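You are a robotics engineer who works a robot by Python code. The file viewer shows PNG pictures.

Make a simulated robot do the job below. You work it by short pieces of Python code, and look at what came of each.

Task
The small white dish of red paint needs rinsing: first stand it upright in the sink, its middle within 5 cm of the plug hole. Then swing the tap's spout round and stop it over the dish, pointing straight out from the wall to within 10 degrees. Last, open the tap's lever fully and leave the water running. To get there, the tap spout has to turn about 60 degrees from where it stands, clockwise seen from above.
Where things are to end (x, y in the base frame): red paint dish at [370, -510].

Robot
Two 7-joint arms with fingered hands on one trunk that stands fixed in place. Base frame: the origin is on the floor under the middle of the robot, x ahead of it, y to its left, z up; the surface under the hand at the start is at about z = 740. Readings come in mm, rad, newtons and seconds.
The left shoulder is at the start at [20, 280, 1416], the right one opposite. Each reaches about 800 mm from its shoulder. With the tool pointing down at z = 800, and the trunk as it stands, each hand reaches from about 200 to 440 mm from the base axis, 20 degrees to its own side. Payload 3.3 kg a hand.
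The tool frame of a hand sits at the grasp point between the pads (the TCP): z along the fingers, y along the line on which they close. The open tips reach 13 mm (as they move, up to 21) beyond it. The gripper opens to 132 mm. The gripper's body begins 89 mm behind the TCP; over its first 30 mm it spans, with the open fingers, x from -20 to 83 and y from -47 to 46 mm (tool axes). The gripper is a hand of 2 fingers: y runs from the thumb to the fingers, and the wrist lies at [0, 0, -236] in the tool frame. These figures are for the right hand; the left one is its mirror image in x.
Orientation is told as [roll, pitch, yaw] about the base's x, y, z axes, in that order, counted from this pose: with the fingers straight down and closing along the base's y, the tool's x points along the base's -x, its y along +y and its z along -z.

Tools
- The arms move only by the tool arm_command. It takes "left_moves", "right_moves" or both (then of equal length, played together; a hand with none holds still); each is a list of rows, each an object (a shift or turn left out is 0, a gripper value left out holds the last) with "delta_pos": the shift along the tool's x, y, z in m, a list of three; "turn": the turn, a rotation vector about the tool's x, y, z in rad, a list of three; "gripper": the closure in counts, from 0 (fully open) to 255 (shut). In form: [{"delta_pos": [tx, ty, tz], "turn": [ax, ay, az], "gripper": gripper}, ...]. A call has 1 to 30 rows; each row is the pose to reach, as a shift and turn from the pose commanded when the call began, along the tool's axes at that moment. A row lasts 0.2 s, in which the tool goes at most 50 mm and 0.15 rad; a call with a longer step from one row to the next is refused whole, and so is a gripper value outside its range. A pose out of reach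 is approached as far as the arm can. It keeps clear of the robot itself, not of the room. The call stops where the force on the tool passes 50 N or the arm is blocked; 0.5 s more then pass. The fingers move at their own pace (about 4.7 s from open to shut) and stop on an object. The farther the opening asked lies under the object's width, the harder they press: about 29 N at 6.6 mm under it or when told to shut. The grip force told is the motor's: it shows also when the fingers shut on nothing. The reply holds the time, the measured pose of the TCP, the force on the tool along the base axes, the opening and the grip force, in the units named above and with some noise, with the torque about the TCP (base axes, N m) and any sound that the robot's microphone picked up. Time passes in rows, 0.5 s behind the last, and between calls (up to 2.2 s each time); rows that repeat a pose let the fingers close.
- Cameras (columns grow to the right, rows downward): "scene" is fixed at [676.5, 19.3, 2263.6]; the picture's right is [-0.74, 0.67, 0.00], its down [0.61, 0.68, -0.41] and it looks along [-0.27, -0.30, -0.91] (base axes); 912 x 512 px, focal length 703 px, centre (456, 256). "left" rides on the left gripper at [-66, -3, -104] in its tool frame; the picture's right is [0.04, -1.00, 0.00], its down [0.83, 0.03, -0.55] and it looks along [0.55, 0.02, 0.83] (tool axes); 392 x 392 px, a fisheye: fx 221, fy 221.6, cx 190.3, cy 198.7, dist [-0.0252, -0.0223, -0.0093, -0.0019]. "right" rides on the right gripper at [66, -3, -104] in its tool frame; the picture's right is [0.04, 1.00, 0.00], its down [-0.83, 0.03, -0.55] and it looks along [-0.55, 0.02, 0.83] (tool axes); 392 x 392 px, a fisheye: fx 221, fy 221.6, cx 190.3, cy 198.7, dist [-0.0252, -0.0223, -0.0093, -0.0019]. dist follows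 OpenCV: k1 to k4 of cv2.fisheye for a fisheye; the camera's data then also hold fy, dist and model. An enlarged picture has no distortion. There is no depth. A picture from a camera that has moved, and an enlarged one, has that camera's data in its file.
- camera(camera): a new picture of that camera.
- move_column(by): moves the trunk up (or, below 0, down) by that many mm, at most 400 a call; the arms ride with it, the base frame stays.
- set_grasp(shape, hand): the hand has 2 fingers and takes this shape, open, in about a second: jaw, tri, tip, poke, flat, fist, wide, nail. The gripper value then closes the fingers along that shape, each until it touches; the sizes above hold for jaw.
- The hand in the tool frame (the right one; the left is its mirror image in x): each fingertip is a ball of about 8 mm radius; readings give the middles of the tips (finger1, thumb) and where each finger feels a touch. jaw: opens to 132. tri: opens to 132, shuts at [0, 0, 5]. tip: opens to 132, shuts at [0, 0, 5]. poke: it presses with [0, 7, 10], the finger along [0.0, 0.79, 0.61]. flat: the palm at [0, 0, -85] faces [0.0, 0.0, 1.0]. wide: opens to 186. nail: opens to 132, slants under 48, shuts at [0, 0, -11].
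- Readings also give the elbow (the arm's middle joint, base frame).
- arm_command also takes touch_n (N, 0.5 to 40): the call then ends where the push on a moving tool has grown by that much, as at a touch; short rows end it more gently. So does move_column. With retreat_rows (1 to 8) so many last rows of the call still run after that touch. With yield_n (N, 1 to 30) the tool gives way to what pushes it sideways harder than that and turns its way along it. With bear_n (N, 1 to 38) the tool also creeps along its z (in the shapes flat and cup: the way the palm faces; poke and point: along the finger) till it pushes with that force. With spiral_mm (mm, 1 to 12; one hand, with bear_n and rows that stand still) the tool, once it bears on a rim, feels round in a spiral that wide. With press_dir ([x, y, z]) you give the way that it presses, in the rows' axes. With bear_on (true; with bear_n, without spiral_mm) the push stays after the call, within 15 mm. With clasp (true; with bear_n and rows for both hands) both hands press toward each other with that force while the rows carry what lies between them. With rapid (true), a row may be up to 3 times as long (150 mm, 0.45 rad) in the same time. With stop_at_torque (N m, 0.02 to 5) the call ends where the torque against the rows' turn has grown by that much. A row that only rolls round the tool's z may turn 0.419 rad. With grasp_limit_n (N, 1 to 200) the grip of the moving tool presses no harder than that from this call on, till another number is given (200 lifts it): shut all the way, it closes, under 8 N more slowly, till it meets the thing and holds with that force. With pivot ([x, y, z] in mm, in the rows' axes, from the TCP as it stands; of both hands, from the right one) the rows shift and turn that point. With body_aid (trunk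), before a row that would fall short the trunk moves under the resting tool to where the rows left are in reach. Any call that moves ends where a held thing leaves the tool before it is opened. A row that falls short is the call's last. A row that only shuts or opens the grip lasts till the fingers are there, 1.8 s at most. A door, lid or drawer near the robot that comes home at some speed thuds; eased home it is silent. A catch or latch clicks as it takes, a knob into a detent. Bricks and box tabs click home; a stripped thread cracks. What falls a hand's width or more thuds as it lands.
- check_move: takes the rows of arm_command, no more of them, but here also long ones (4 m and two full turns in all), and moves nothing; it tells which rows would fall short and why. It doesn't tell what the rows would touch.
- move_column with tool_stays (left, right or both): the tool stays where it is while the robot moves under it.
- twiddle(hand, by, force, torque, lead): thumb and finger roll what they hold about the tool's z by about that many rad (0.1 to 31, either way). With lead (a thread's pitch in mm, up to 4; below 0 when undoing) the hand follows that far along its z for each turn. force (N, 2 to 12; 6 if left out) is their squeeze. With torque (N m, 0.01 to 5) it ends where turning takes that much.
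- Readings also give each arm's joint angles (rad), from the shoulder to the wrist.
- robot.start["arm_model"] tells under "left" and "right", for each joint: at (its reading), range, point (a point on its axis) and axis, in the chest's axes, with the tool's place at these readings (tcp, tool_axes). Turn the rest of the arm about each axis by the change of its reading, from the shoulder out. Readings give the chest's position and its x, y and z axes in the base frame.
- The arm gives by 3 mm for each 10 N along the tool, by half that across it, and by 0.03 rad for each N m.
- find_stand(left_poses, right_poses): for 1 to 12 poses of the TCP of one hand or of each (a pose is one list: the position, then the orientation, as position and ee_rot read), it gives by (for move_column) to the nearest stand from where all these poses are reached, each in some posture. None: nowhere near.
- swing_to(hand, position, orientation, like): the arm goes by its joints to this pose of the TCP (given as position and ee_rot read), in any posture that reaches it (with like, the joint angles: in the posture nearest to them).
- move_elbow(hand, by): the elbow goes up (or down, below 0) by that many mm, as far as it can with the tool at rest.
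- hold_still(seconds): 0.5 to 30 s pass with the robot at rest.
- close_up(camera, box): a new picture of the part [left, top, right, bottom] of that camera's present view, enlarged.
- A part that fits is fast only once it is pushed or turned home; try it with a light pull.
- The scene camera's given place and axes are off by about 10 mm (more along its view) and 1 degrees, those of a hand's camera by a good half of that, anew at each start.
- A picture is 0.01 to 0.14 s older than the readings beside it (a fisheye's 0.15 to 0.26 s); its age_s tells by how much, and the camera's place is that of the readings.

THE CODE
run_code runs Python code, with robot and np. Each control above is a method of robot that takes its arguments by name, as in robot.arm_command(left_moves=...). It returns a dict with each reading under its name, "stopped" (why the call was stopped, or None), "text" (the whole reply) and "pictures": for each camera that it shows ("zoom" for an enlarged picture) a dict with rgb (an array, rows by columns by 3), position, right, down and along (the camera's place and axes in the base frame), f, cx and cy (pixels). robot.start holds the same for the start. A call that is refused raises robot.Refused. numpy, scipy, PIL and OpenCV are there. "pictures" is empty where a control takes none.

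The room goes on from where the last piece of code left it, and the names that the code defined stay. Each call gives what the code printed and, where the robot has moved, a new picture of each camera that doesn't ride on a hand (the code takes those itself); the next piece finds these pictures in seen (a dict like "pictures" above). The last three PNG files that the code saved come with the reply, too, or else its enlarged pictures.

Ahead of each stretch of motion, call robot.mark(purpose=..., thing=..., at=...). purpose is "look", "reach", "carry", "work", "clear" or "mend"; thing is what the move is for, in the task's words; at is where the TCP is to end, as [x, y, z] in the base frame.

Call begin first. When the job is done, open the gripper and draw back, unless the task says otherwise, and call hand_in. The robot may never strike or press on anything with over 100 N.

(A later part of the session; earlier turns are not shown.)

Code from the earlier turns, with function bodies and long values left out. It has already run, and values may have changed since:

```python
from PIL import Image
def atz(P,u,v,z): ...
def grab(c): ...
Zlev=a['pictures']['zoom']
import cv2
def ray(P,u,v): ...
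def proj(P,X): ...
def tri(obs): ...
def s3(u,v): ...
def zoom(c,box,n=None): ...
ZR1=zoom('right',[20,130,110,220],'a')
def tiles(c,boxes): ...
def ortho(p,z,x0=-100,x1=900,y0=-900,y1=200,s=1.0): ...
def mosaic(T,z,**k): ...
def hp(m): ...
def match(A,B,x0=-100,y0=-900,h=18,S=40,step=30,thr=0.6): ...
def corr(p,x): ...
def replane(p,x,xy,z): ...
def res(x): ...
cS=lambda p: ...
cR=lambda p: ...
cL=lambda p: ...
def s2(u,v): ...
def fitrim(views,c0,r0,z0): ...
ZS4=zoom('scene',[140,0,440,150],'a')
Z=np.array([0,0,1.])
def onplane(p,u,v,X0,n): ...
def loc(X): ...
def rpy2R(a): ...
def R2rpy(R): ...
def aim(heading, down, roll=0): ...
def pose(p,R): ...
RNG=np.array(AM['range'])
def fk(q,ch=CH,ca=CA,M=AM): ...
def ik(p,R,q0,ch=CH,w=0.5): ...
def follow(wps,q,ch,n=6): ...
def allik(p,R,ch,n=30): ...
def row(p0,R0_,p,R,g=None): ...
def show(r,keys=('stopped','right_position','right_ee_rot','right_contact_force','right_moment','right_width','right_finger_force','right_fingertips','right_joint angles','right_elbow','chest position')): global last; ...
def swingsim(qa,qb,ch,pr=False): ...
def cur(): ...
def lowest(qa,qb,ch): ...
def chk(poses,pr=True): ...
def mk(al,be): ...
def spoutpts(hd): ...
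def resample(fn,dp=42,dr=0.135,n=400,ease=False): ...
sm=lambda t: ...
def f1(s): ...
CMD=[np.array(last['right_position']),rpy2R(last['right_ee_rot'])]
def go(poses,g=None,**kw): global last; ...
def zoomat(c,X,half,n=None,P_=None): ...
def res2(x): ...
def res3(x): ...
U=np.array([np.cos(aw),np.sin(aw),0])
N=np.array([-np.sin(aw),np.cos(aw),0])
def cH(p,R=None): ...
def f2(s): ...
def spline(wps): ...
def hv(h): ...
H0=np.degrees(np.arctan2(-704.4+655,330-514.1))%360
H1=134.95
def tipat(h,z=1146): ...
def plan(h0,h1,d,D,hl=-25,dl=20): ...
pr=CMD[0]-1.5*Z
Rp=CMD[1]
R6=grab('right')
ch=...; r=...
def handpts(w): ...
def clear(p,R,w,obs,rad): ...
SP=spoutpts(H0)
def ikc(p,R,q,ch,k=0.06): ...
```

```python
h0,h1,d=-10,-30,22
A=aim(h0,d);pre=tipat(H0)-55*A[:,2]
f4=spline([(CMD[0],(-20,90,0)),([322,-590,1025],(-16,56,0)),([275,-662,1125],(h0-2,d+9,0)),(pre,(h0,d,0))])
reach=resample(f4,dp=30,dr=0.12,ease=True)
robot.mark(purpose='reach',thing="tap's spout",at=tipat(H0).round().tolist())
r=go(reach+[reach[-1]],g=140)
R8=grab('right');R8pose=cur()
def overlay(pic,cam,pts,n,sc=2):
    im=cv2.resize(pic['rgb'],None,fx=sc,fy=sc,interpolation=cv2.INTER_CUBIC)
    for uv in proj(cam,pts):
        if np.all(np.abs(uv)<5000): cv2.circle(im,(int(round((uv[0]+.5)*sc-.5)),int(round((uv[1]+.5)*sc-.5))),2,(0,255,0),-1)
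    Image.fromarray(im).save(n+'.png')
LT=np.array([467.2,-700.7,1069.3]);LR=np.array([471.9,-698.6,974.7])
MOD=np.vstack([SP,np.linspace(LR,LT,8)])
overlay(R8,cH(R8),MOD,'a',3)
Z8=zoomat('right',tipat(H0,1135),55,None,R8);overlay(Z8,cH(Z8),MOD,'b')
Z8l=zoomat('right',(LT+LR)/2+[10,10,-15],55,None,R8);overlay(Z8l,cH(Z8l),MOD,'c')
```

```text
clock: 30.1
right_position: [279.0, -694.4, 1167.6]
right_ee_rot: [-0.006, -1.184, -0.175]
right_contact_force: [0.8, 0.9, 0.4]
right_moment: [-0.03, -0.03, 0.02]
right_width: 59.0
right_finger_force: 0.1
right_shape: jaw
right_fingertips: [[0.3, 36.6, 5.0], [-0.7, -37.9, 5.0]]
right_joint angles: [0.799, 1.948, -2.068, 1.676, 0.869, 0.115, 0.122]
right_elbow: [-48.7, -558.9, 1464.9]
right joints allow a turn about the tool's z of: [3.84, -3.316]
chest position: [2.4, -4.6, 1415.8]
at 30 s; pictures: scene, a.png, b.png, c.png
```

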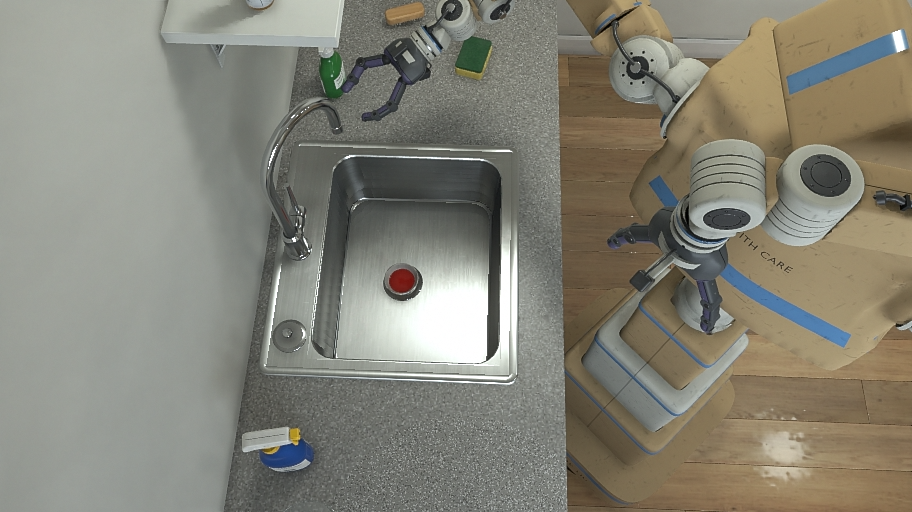

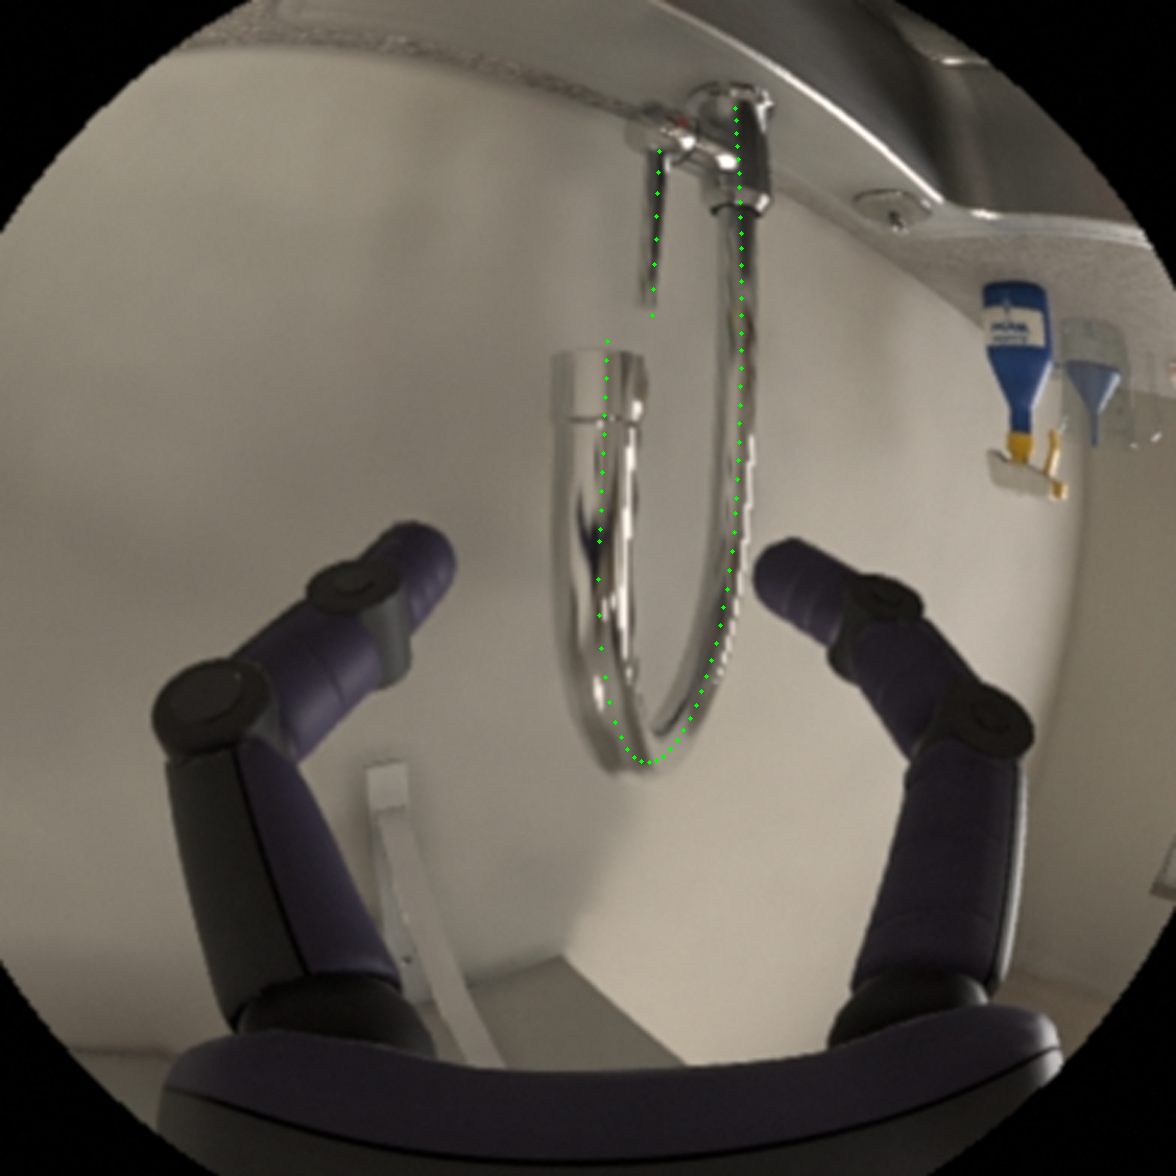

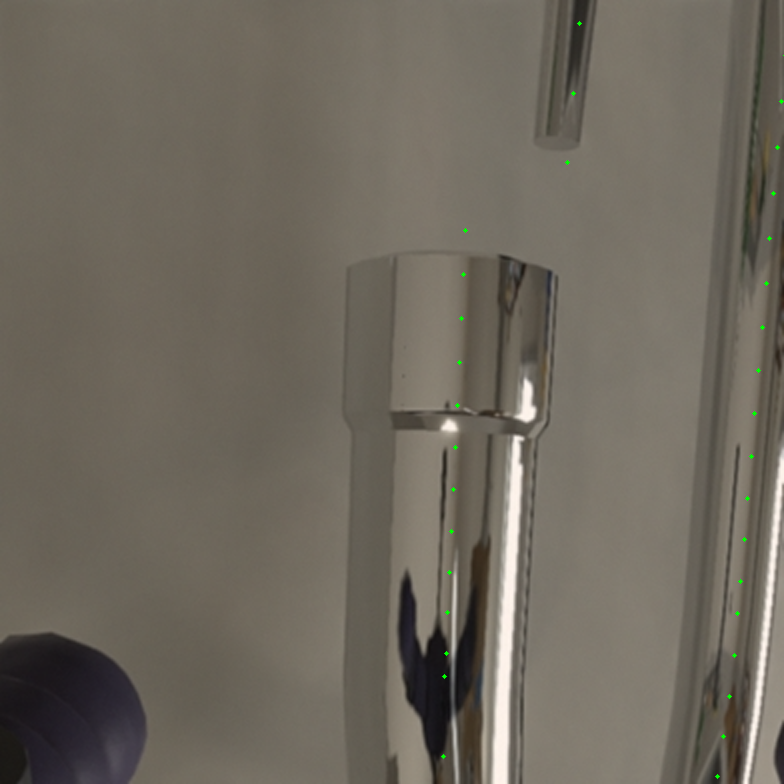

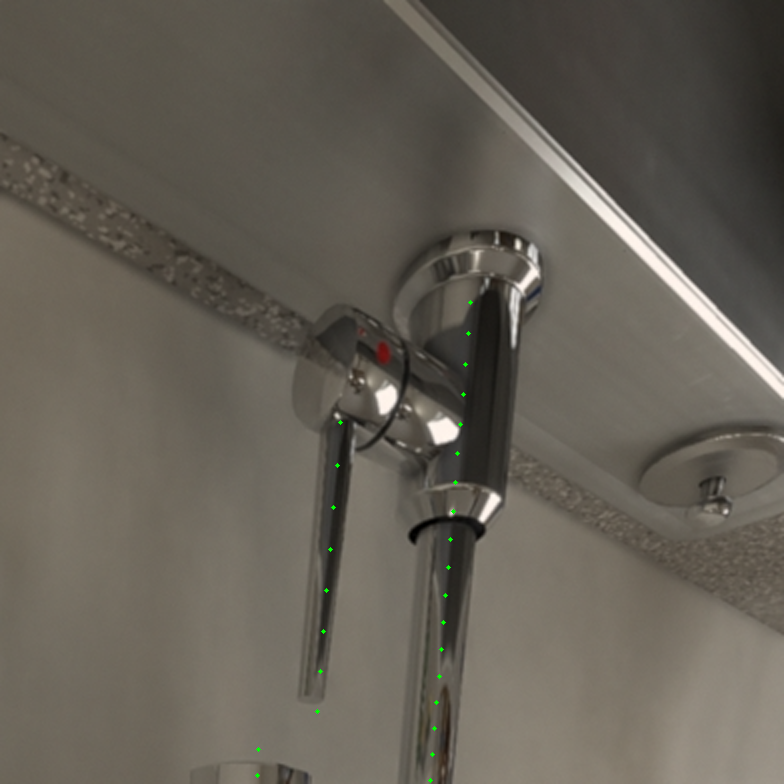

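```python
TB=np.array([513.8,-656.2,0])
def sp(s):
    R=aim(h0+(h1-h0)*s,d);return tipat(H0+(H1-H0)*s,1147)-3*R[:,2],R
w=[sp(s) for s in np.linspace(0,1,13)]
B=w[-1][1];w.append((w[-1][0]-36*B[:,2],B));L=aim(-25,20)
w+=[(np.array([468,-700,1050])-150*L[:,2],L),(np.array([468,-700,1050]),L),(np.array([468,-700,1000])+80*N,L),(np.array([468,-700,1030])-50*U,L)]
t=chk(w)
if t.startswith('every'):
    pa=CMD[0].copy();pg=sp(0)[0]
    r=go(resample(lambda s:(pa+(pg-pa)*s,A),dp=18,ease=True),g=165)
    if not r['stopped'] and np.linalg.norm(r['right_contact_force'])<3:
        r=go([(pg,A)],g=240,grasp_limit_n=8)
    R9=grab('right');overlay(R9,cH(R9),MOD,'a',2)
    zs=zoomat('scene',pg,45,'b')
```

```text
every row is in reach
clock: 31.4
right_position: [326.2, -704.1, 1149.5]
right_ee_rot: [0.001, -1.186, -0.175]
right_contact_force: [-0.3, -0.5, 0.3]
right_moment: [-0.01, -0.02, -0.01]
right_width: 47.1
right_finger_force: 0.1
right_shape: jaw
right_fingertips: [[0.3, 31.0, 4.8], [-0.3, -32.0, 4.8]]
right_joint angles: [0.826, 1.822, -1.997, 1.552, 0.782, 0.086, 0.164]
right_elbow: [-22.2, -568.2, 1440.0]
right joints allow a turn about the tool's z of: [4.014, -3.316]
chest position: [2.8, -4.8, 1415.8]
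clock: 32.7
right_position: [326.2, -704.0, 1149.5]
right_ee_rot: [-0.001, -1.186, -0.175]
right_contact_force: [0.3, -0.3, 0.4]
right_mean force: [-0.57, -0.45, 0.33]
right_moment: [0.0, 0.02, -0.02]
right_width: 18.8
right_finger_force: 7.8
right_shape: jaw
right_fingertips: [[-0.7, 16.8, 5.1], [-0.5, -16.7, 4.6]]
right_touch: [[-0.1, 11.5, 5.0], [-0.2, -10.9, 5.1]]
right_joint angles: [0.826, 1.824, -1.997, 1.553, 0.78, 0.084, 0.164]
right_elbow: [-22.2, -568.2, 1440.0]
right joints allow a turn about the tool's z of: [4.014, -3.316]
chest position: [2.8, -5.0, 1415.8]
at 33 s; pictures: scene, a.png, b.png
```

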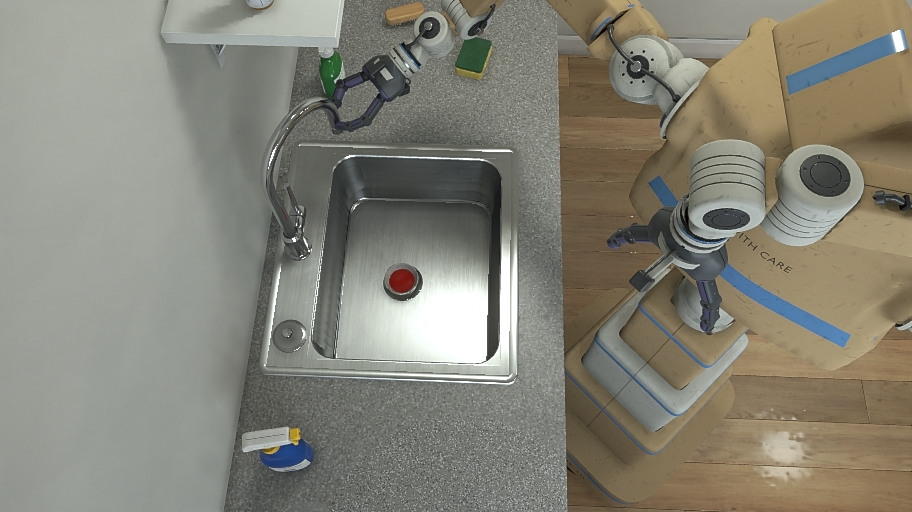

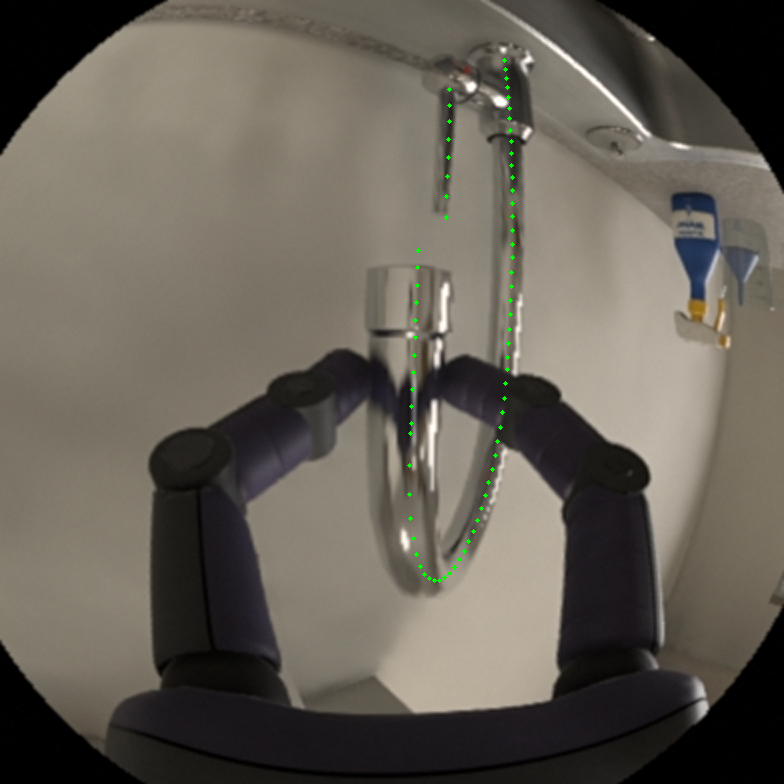

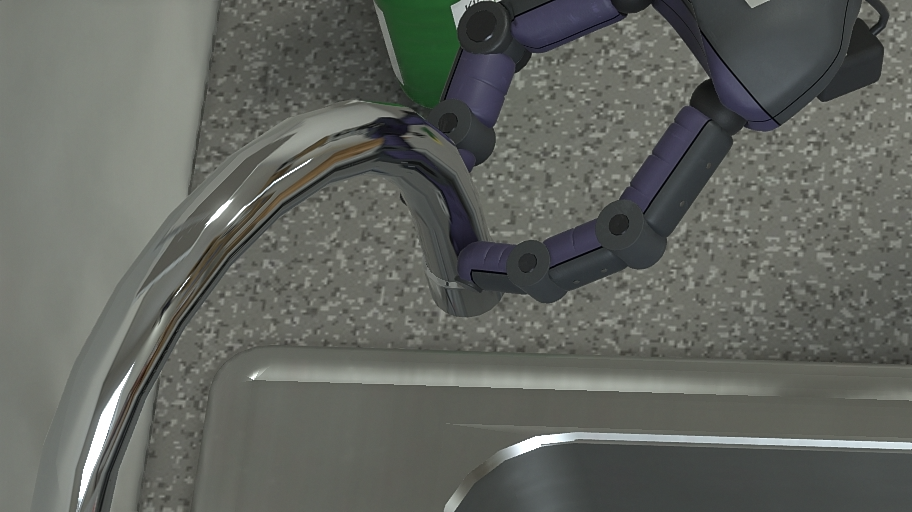

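```python
robot.mark(purpose='work',thing="tap's spout",at=sp(1)[0].round().tolist())
r=go([sp(s) for s in np.linspace(0,1,31)[1:]],touch_n=18)
R10=grab('right');SP=spoutpts(H1);MOD=np.vstack([SP,np.linspace(LR,LT,8)]);overlay(R10,cH(R10),MOD,'a',2)
zs=zoom('scene',[230,120,480,320]);overlay(zs,cS(zs),MOD,'b',1)
```

```text
clock: 41.2
right_position: [375.1, -520.3, 1150.7]
right_ee_rot: [0.004, -1.185, -0.529]
right_contact_force: [-1.5, -1.4, 2.7]
right_moment: [-0.02, 0.01, -0.02]
right_width: 17.8
right_finger_force: 7.9
right_shape: jaw
right_fingertips: [[-0.7, 16.8, 5.1], [-0.5, -16.7, 4.6]]
right_touch: [[-0.2, 12.2, 5.7], [-0.4, -11.1, 5.0]]
right_joint angles: [0.068, 1.3, -1.11, 2.32, 1.471, -0.965, -1.035]
right_elbow: [38.2, -555.3, 1315.3]
right joints allow a turn about the tool's z of: [4.014, -1.92]
chest position: [2.9, -2.7, 1416.9]
at 41 s; pictures: scene, a.png, b.png
```

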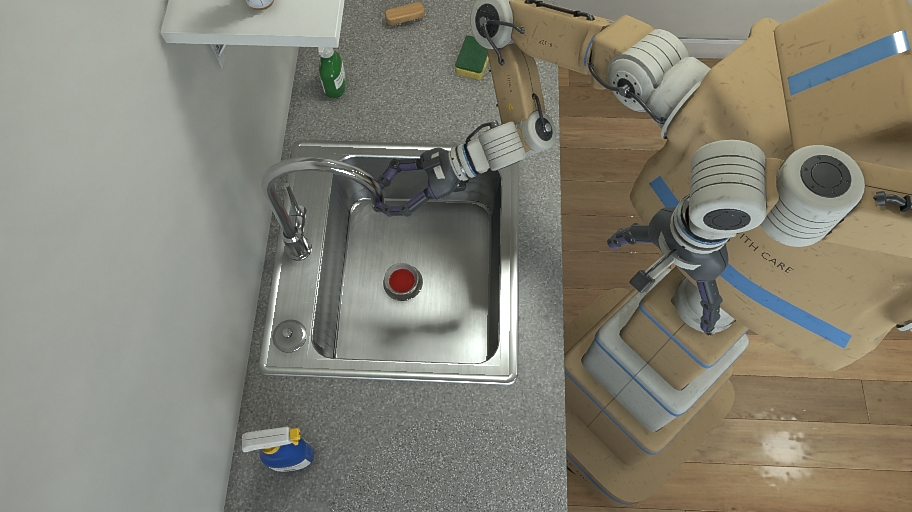

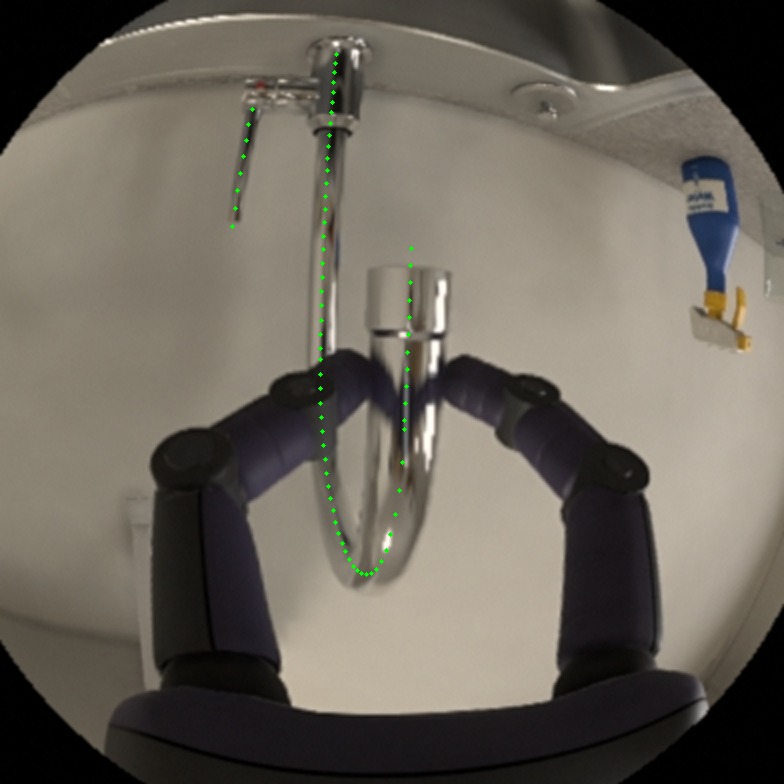

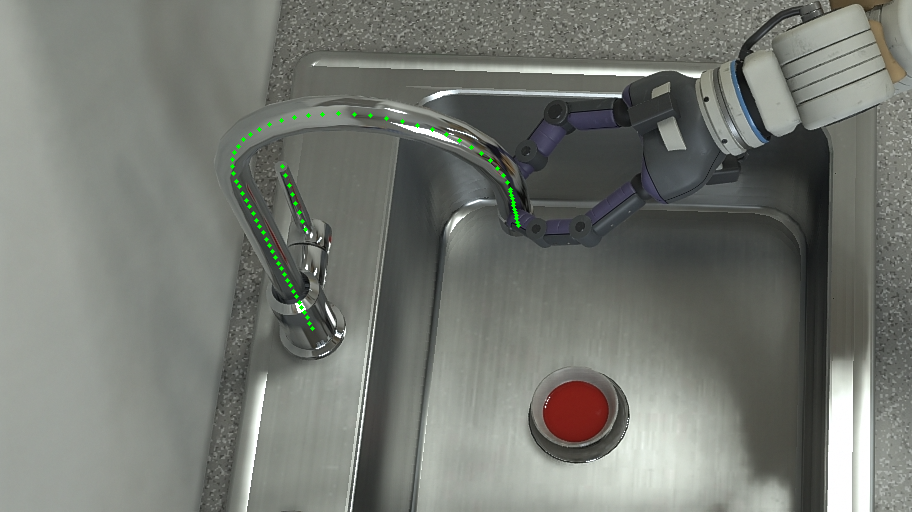

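```python
Z10=zoomat('right',LR+[10,10,20],42,'a',R10)
c8=cH(Z8l,R8pose[1])
print('cap face',loc(onplane(c8,*s2(326,367),TB,N)),'tip',loc(onplane(c8,*s2(311,699),TB,N)),'root',loc(onplane(c8,*s2(338,420),TB,N)))
print('tip',tri([(c8,*s2(311,699)),(cS(Zlev),385,54),(cR(ZR1),*s2(256,453))]),'dot',tri([(c8,*s2(383,352)),(cS(Zlev),488,208),(cR(ZR1),*s2(468,328))]))
def W(u,n,z): return TB+u*U+n*N+z*Z
def handpts(w):
    h=w/2+8.5;k=55+0.2*w;S=[]
    for sg in(1,-1):
        for t in np.linspace(0,1,6): S.append((0,sg*(h+(k-h)*t+4*np.sin(np.pi*t)),5-46*t,9+4*t))
        for t in np.linspace(0,1,4): S.append((0,sg*(k+(32-k)*t),-41-50*t,13))
    S+=[(0,0,-125,46),(0,0,-170,45),(0,0,-236,62),(66,0,-104,22),(45,0,-140,22),(-30,0,-115,22)]
    return np.array(S)
hl,dl=-27,22;L=aim(hl,dl);GL=W(-64.3,0.5,1051)-2*L[:,2]
print(loc(CMD[0]))
f5=spline([(CMD[0],(h1,d,0)),(W(-4,203,1100),(h1,d,0)),(W(-35,175,1070),(-29,dl,0)),(W(-76,105,1070),(hl,dl,0)),(GL-45*L[:,2],(hl,dl,0))])
reach=resample(f5,dp=22,ease=True);print(len(reach))
print([clear(p,R,45,SP,12.5) for p,R in reach+[(GL,L)]],clear(GL,L,32,SP,11))
chk(reach+[(GL,L)]+[(GL+90*np.sin(a)*N+90*(np.cos(a)-1)*Z,L) for a in (0.4,0.8,1.2,1.57)])
```

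```text
cap face [-67.8   0.  961.4] tip [ -66.2    0.  1065.4] root [-61.    0.  974.7]
tip (array([ 467.5, -702.8, 1065.8]), [0.5, 0.7, 1.0]) dot (array([ 461.4, -685.2,  961.3]), [0.4, 0.7, 0.9])
[  -0.7  193.3 1148.1]
18
[9, 9, 9, 10, 12, 14, 16, 14, 7, 2, 7, 20, 34, 45, 54, 52, 47, 45, 11] 17
every row is in reach
at 41 s; pictures: scene, a.png
```

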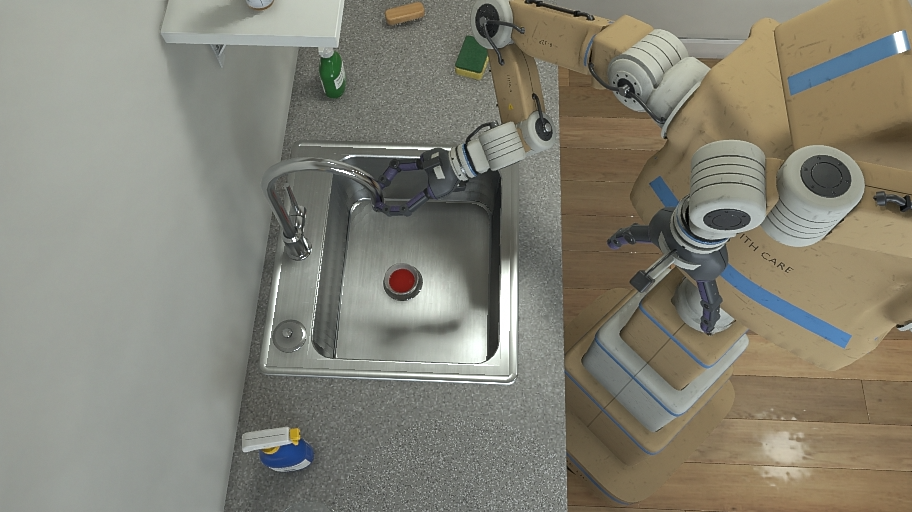

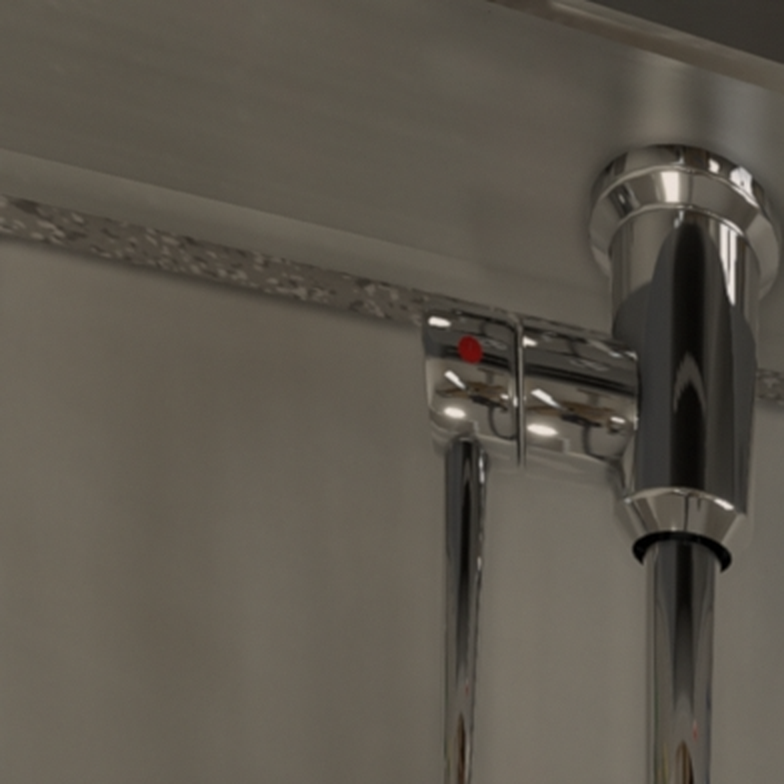

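```python
LT=W(-66,0,1066);LR=W(-61,0,975);MOD=np.vstack([SP,np.linspace(LR,LT,8)])
GL=W(-65,0,1049)-3*L[:,2]
f5=spline([(CMD[0],(h1,d,0)),(W(-3,203,1090),(h1,d,0)),(W(-32,180,1048),(-29,dl,0)),(W(-74,108,1050),(hl,dl,0)),(GL-40*L[:,2]-10*Z,(hl,dl,0))])
reach=resample(f5,dp=22,ease=True)
cl=[clear(p,R,50,SP,12.5) for p,R in reach];print(cl)
t=chk(reach+[(GL,L)])
if min(cl)>=10 and t.startswith('every'):
    robot.mark(purpose='clear',thing="tap's spout",at=CMD[0].round().tolist())
    r=go([(CMD[0],CMD[1])],g=155)
    robot.mark(purpose='reach',thing="tap's lever",at=GL.round().tolist())
    n_=len(reach)+1
    r=go(reach+[reach[-1]],g=[155 if i<11 else 192 for i in range(n_)])
    R11=grab('right');R11pose=cur();overlay(R11,cH(R11),MOD,'a',2)
    Z11=zoomat('right',W(-50,0,1020),70,None,R11);overlay(Z11,cH(Z11),MOD,'b')
    zs=zoom('scene',[230,120,480,320]);overlay(zs,cS(zs),MOD,'c',1)
```

```text
[12, 11, 11, 11, 13, 22, 30, 37, 34, 26, 21, 25, 34, 44, 53, 56, 48, 42, 41]
every row is in reach
clock: 42.4
right_position: [374.4, -519.8, 1148.9]
right_ee_rot: [0.002, -1.187, -0.522]
right_contact_force: [-0.6, -0.4, 0.4]
right_mean force: [-0.5, 0.14, 0.92]
right_moment: [-0.04, -0.03, -0.01]
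right_width: 51.1
right_finger_force: 0.0
right_shape: jaw
right_fingertips: [[-0.1, 34.2, 5.7], [-0.3, -34.5, 5.0]]
right_joint angles: [0.072, 1.302, -1.117, 2.318, 1.466, -0.962, -1.026]
right_elbow: [38.2, -555.3, 1315.3]
right joints allow a turn about the tool's z of: [4.014, -1.92]
chest position: [2.9, -3.2, 1415.3]
clock: 46.6
right_position: [432.1, -682.5, 1058.0]
right_ee_rot: [-0.011, -1.187, -0.462]
right_contact_force: [0.5, 0.1, 0.3]
right_moment: [0.01, 0.0, -0.01]
right_width: 33.6
right_finger_force: 0.1
right_shape: jaw
right_fingertips: [[0.2, 24.3, 4.5], [0.1, -24.9, 3.5]]
right_joint angles: [-0.082, 1.299, -0.707, 1.431, 0.469, -0.391, -0.042]
right_elbow: [31.5, -556.8, 1321.9]
right joints allow a turn about the tool's z of: [6.283, -3.142]
chest position: [2.5, -3.2, 1415.8]
at 47 s; pictures: scene, a.png, b.png, c.png
```

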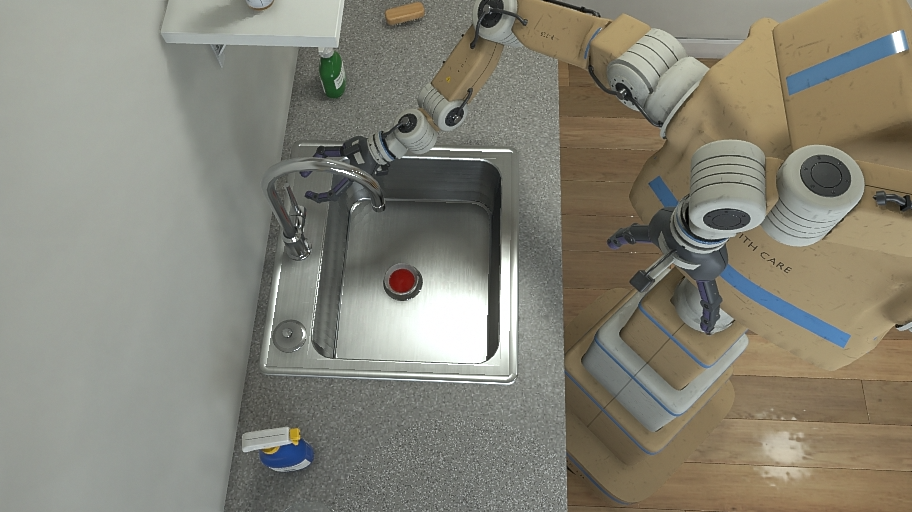

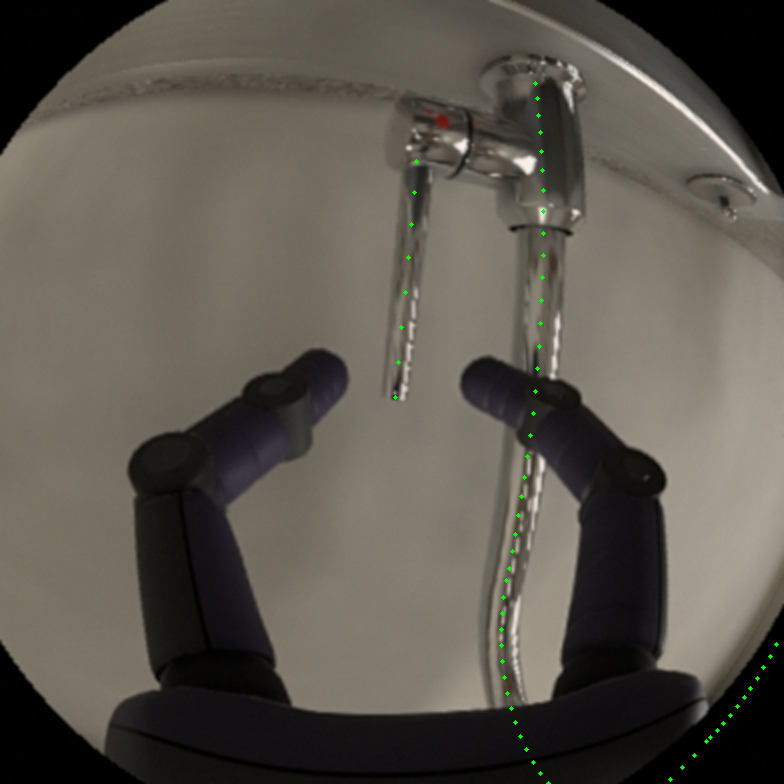

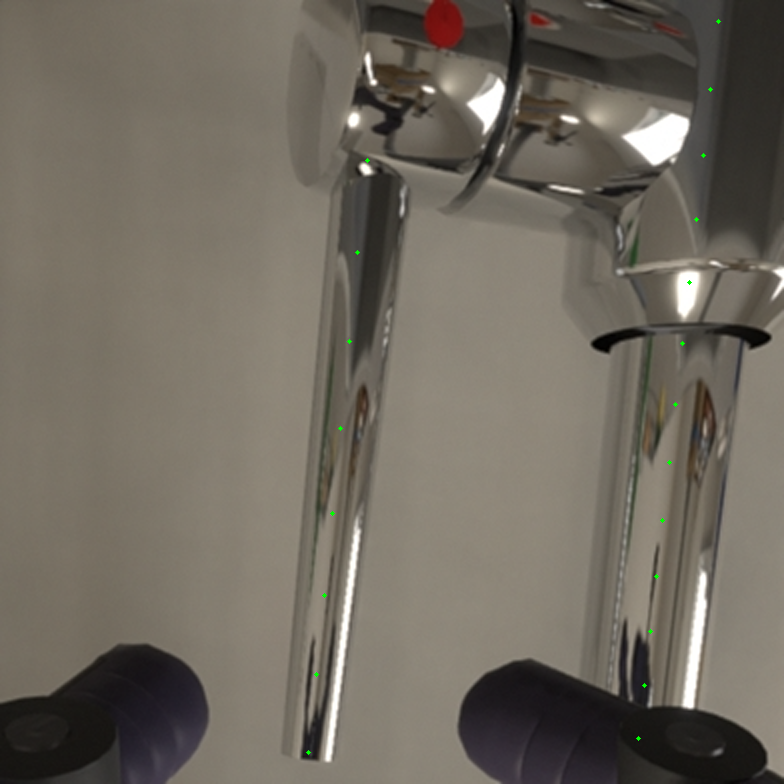

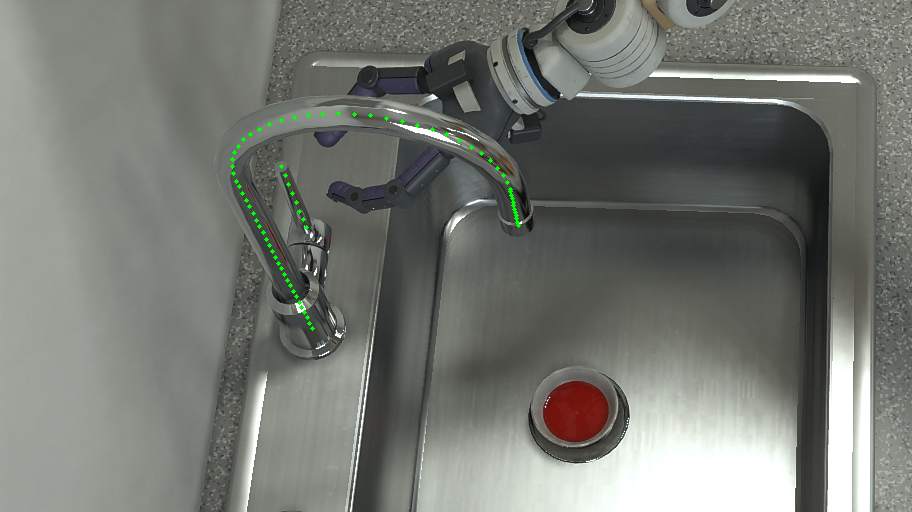

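```python
pa=CMD[0].copy();GL=W(-65,0,1049)-2*L[:,2]
r=go(resample(lambda s:(pa+(GL-pa)*s,L),dp=16,ease=True),g=205)
if not r['stopped'] and np.linalg.norm(r['right_contact_force'])<3:
    r=go([(GL,L)],g=255,grasp_limit_n=12)
R12=grab('right');overlay(R12,cH(R12),MOD,'a',2)
zs=zoomat('scene',GL,45,'b');print(loc(cur()[0]))
```

```text
clock: 47.9
right_position: [465.2, -699.7, 1051.4]
right_ee_rot: [-0.011, -1.188, -0.462]
right_contact_force: [0.1, 1.0, -0.2]
right_moment: [-0.02, 0.02, 0.02]
right_width: 25.0
right_finger_force: 0.1
right_shape: jaw
right_fingertips: [[0.2, 21.3, 5.0], [0.1, -21.5, 5.4]]
right_joint angles: [0.089, 1.187, -0.691, 1.244, 0.328, -0.288, -0.098]
right_elbow: [53.8, -540.2, 1293.3]
right joints allow a turn about the tool's z of: [6.283, -3.316]
chest position: [2.7, -3.2, 1415.8]
clock: 49.8
right_position: [465.3, -700.2, 1051.3]
right_ee_rot: [-0.01, -1.185, -0.466]
right_contact_force: [2.1, -1.5, 1.2]
right_mean force: [0.54, -0.37, 0.01]
right_moment: [-0.02, -0.02, 0.0]
right_width: 6.2
right_finger_force: 11.9
right_shape: jaw
right_fingertips: [[0.0, 11.0, 5.3], [-0.7, -11.4, 5.2]]
right_touch: [[1.0, 5.9, 5.1], [0.4, -5.3, 5.2]]
right_joint angles: [0.086, 1.189, -0.691, 1.246, 0.33, -0.288, -0.094]
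right_elbow: [52.3, -544.2, 1296.0]
right joints allow a turn about the tool's z of: [6.283, -3.316]
chest position: [2.8, -5.5, 1415.2]
[ -65.4    3.1 1051.3]
at 50 s; pictures: scene, a.png, b.png
```

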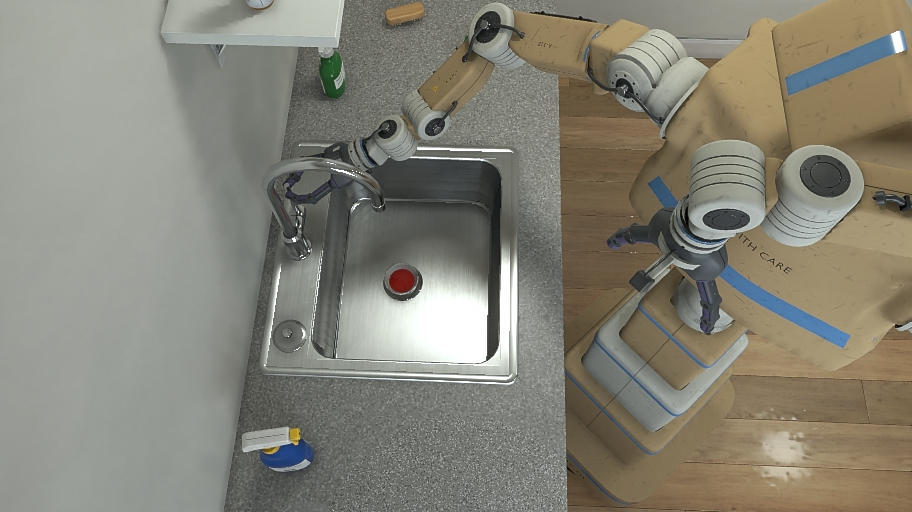

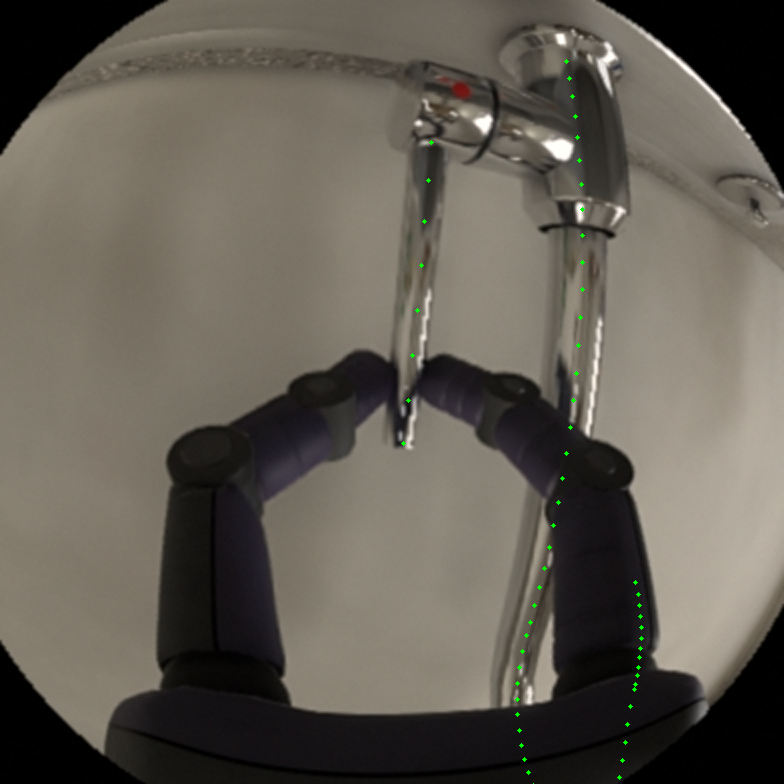

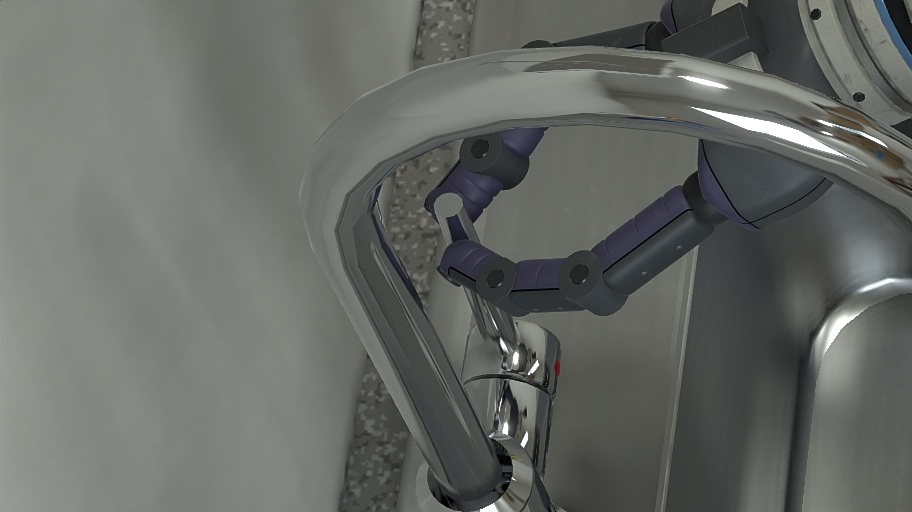

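```python
RL=88.
def lv(a):
    a=np.radians(a);return GL+RL*np.sin(a)*N+RL*(np.cos(a)-1)*Z,L
robot.mark(purpose='work',thing="tap's lever",at=lv(45)[0].round().tolist())
r=go([lv(a) for a in [1,2,3.5,5,7,9,11.5,14,16.5,19,22,25]],touch_n=8)
print(loc(cur()[0]),np.array(r['right_contact_force'])@np.c_[U,N,Z])
R13=grab('right');overlay(R13,cH(R13),MOD,'a',2)
zs=zoom('scene',[230,120,480,320],'b')
```

```text
clock: 52.0
right_position: [446.9, -681.3, 1047.8]
right_ee_rot: [-0.012, -1.184, -0.46]
right_contact_force: [1.0, -0.1, 0.8]
right_moment: [0.01, 0.0, -0.01]
right_width: 0.0
right_finger_force: 11.6
right_shape: jaw
right_fingertips: [[-0.2, 5.2, 4.4], [0.6, -9.9, 4.6]]
right_joint angles: [-0.007, 1.225, -0.696, 1.358, 0.414, -0.36, -0.089]
right_elbow: [39.5, -545.2, 1300.9]
right joints allow a turn about the tool's z of: [6.283, -3.142]
chest position: [2.9, -4.5, 1415.8]
stopped in row 9 (right hand): the held thing left the tool; the commanded pose is now the measured one
[ -65.1   29.5 1047.8] [ 0.6371 -0.7773  0.8   ]
at 52 s; pictures: scene, a.png, b.png
```

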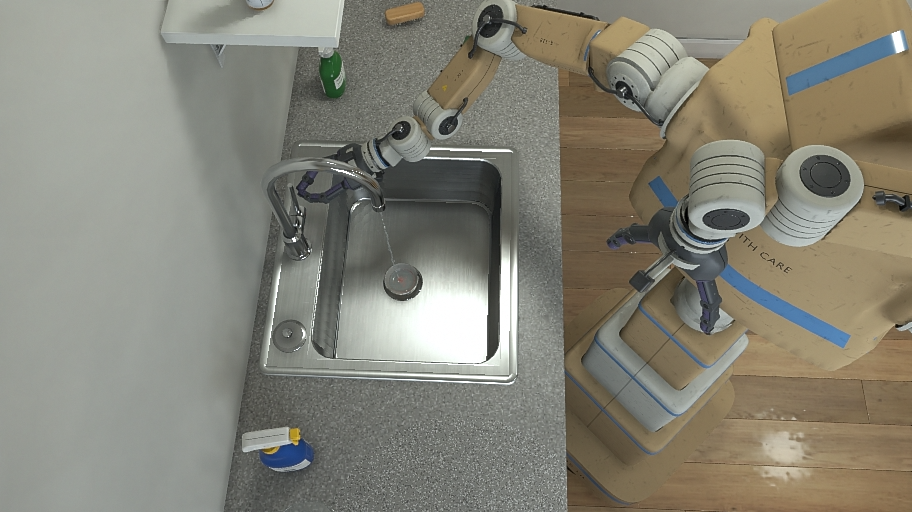

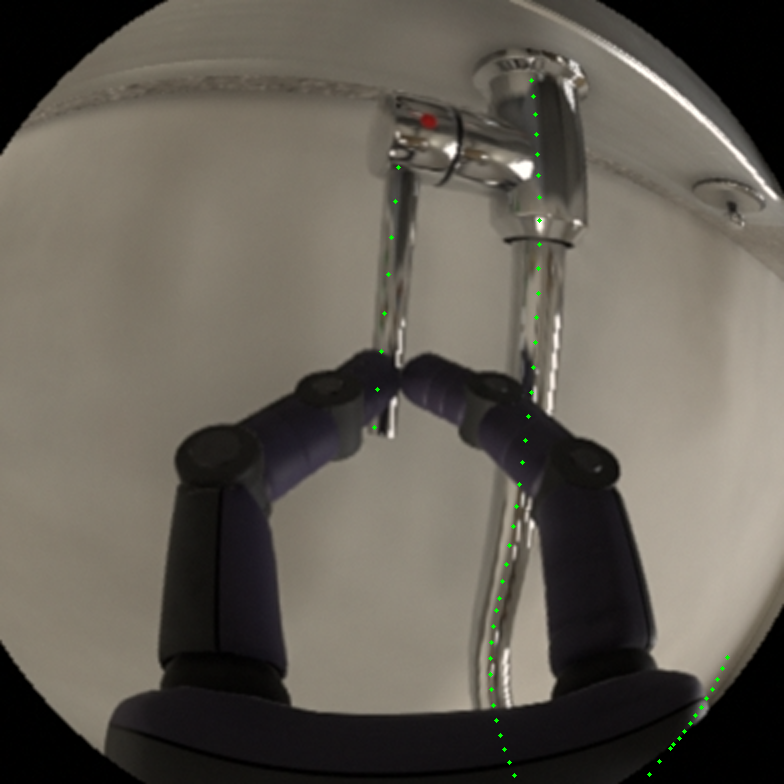

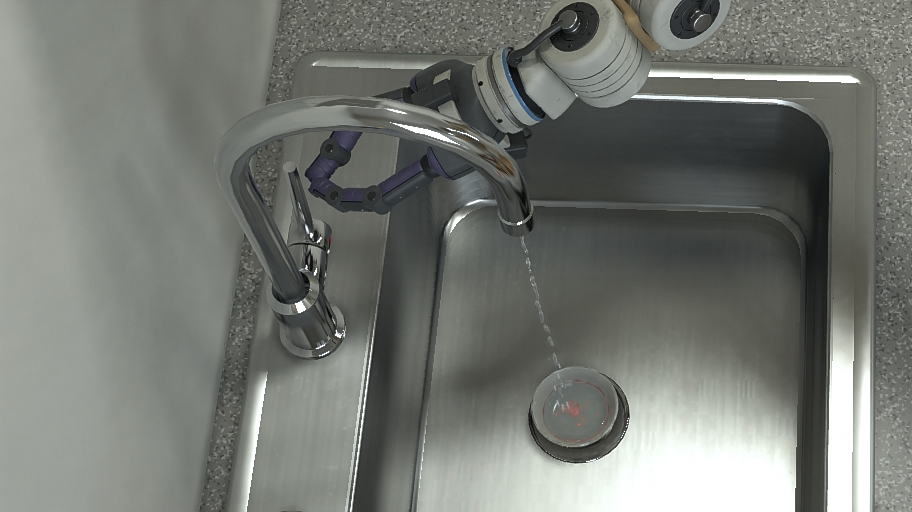

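```python
tip=onplane(cS(zs),290,166,W(-66,0,0),U);print('tip',loc(tip))
RH=86.
def hook(a):
    a=np.radians(a);return W(-63,RH*np.sin(a),961+RH*np.cos(a))-5*L[:,2],L
print('clear',[clear(*hook(-7),w,SP,11) for w in (24,0)],L.T@(W(-65,4.5,1047)-hook(-7)[0]),L.T@(W(-65,4.5,1047)-CMD[0]))
pa=CMD[0].copy();ph=hook(-7)[0]
robot.mark(purpose='mend',thing="tap's lever",at=ph.round().tolist())
r=go([(pa,CMD[1])]+resample(lambda s:(pa+(ph-pa)*s,L),dp=14,ease=True),g=207,touch_n=5)
if not r['stopped']:
    r=go([(ph,L)],g=255,grasp_limit_n=200)
R14=grab('right');overlay(R14,cH(R14),MOD,'a',2)
zs2=zoomat('scene',GL,45,'b');print(loc(cur()[0]),loc(ph))
```

```text
tip [ -66.     7.  1066.5]
clear [14, 20] [ 4.9735  2.7402 -9.0211] [-8.1719 -7.6706 22.3616]
clock: 55.2
right_position: [472.4, -707.5, 1050.0]
right_ee_rot: [0.012, -1.187, -0.482]
right_contact_force: [-0.2, -1.0, 0.5]
right_moment: [0.0, -0.04, 0.0]
right_width: 25.6
right_finger_force: 0.0
right_shape: jaw
right_fingertips: [[-0.1, 20.6, 4.6], [-0.5, -20.7, 3.6]]
right_joint angles: [0.129, 1.157, -0.684, 1.176, 0.297, -0.241, -0.105]
right_elbow: [57.6, -537.7, 1285.6]
right joints allow a turn about the tool's z of: [6.283, -3.316]
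chest position: [3.4, -4.7, 1415.8]
clock: 56.7
right_position: [471.8, -707.0, 1048.4]
right_ee_rot: [0.012, -1.187, -0.482]
right_contact_force: [2.6, -0.1, 0.2]
right_mean force: [0.32, -0.05, -0.06]
right_moment: [-0.05, 0.0, -0.05]
right_width: 0.0
right_finger_force: 3.1
right_shape: jaw
right_fingertips: [[-0.2, 4.9, 4.6], [-0.5, -5.8, 3.1]]
right_joint angles: [0.131, 1.155, -0.684, 1.175, 0.297, -0.241, -0.106]
right_elbow: [57.8, -541.6, 1287.0]
right joints allow a turn about the tool's z of: [6.283, -3.316]
chest position: [4.0, -5.8, 1416.0]
[ -65.6   -6.3 1048.4] [ -64.4   -6.1 1048.2]
at 57 s; pictures: scene, a.png, b.png
```

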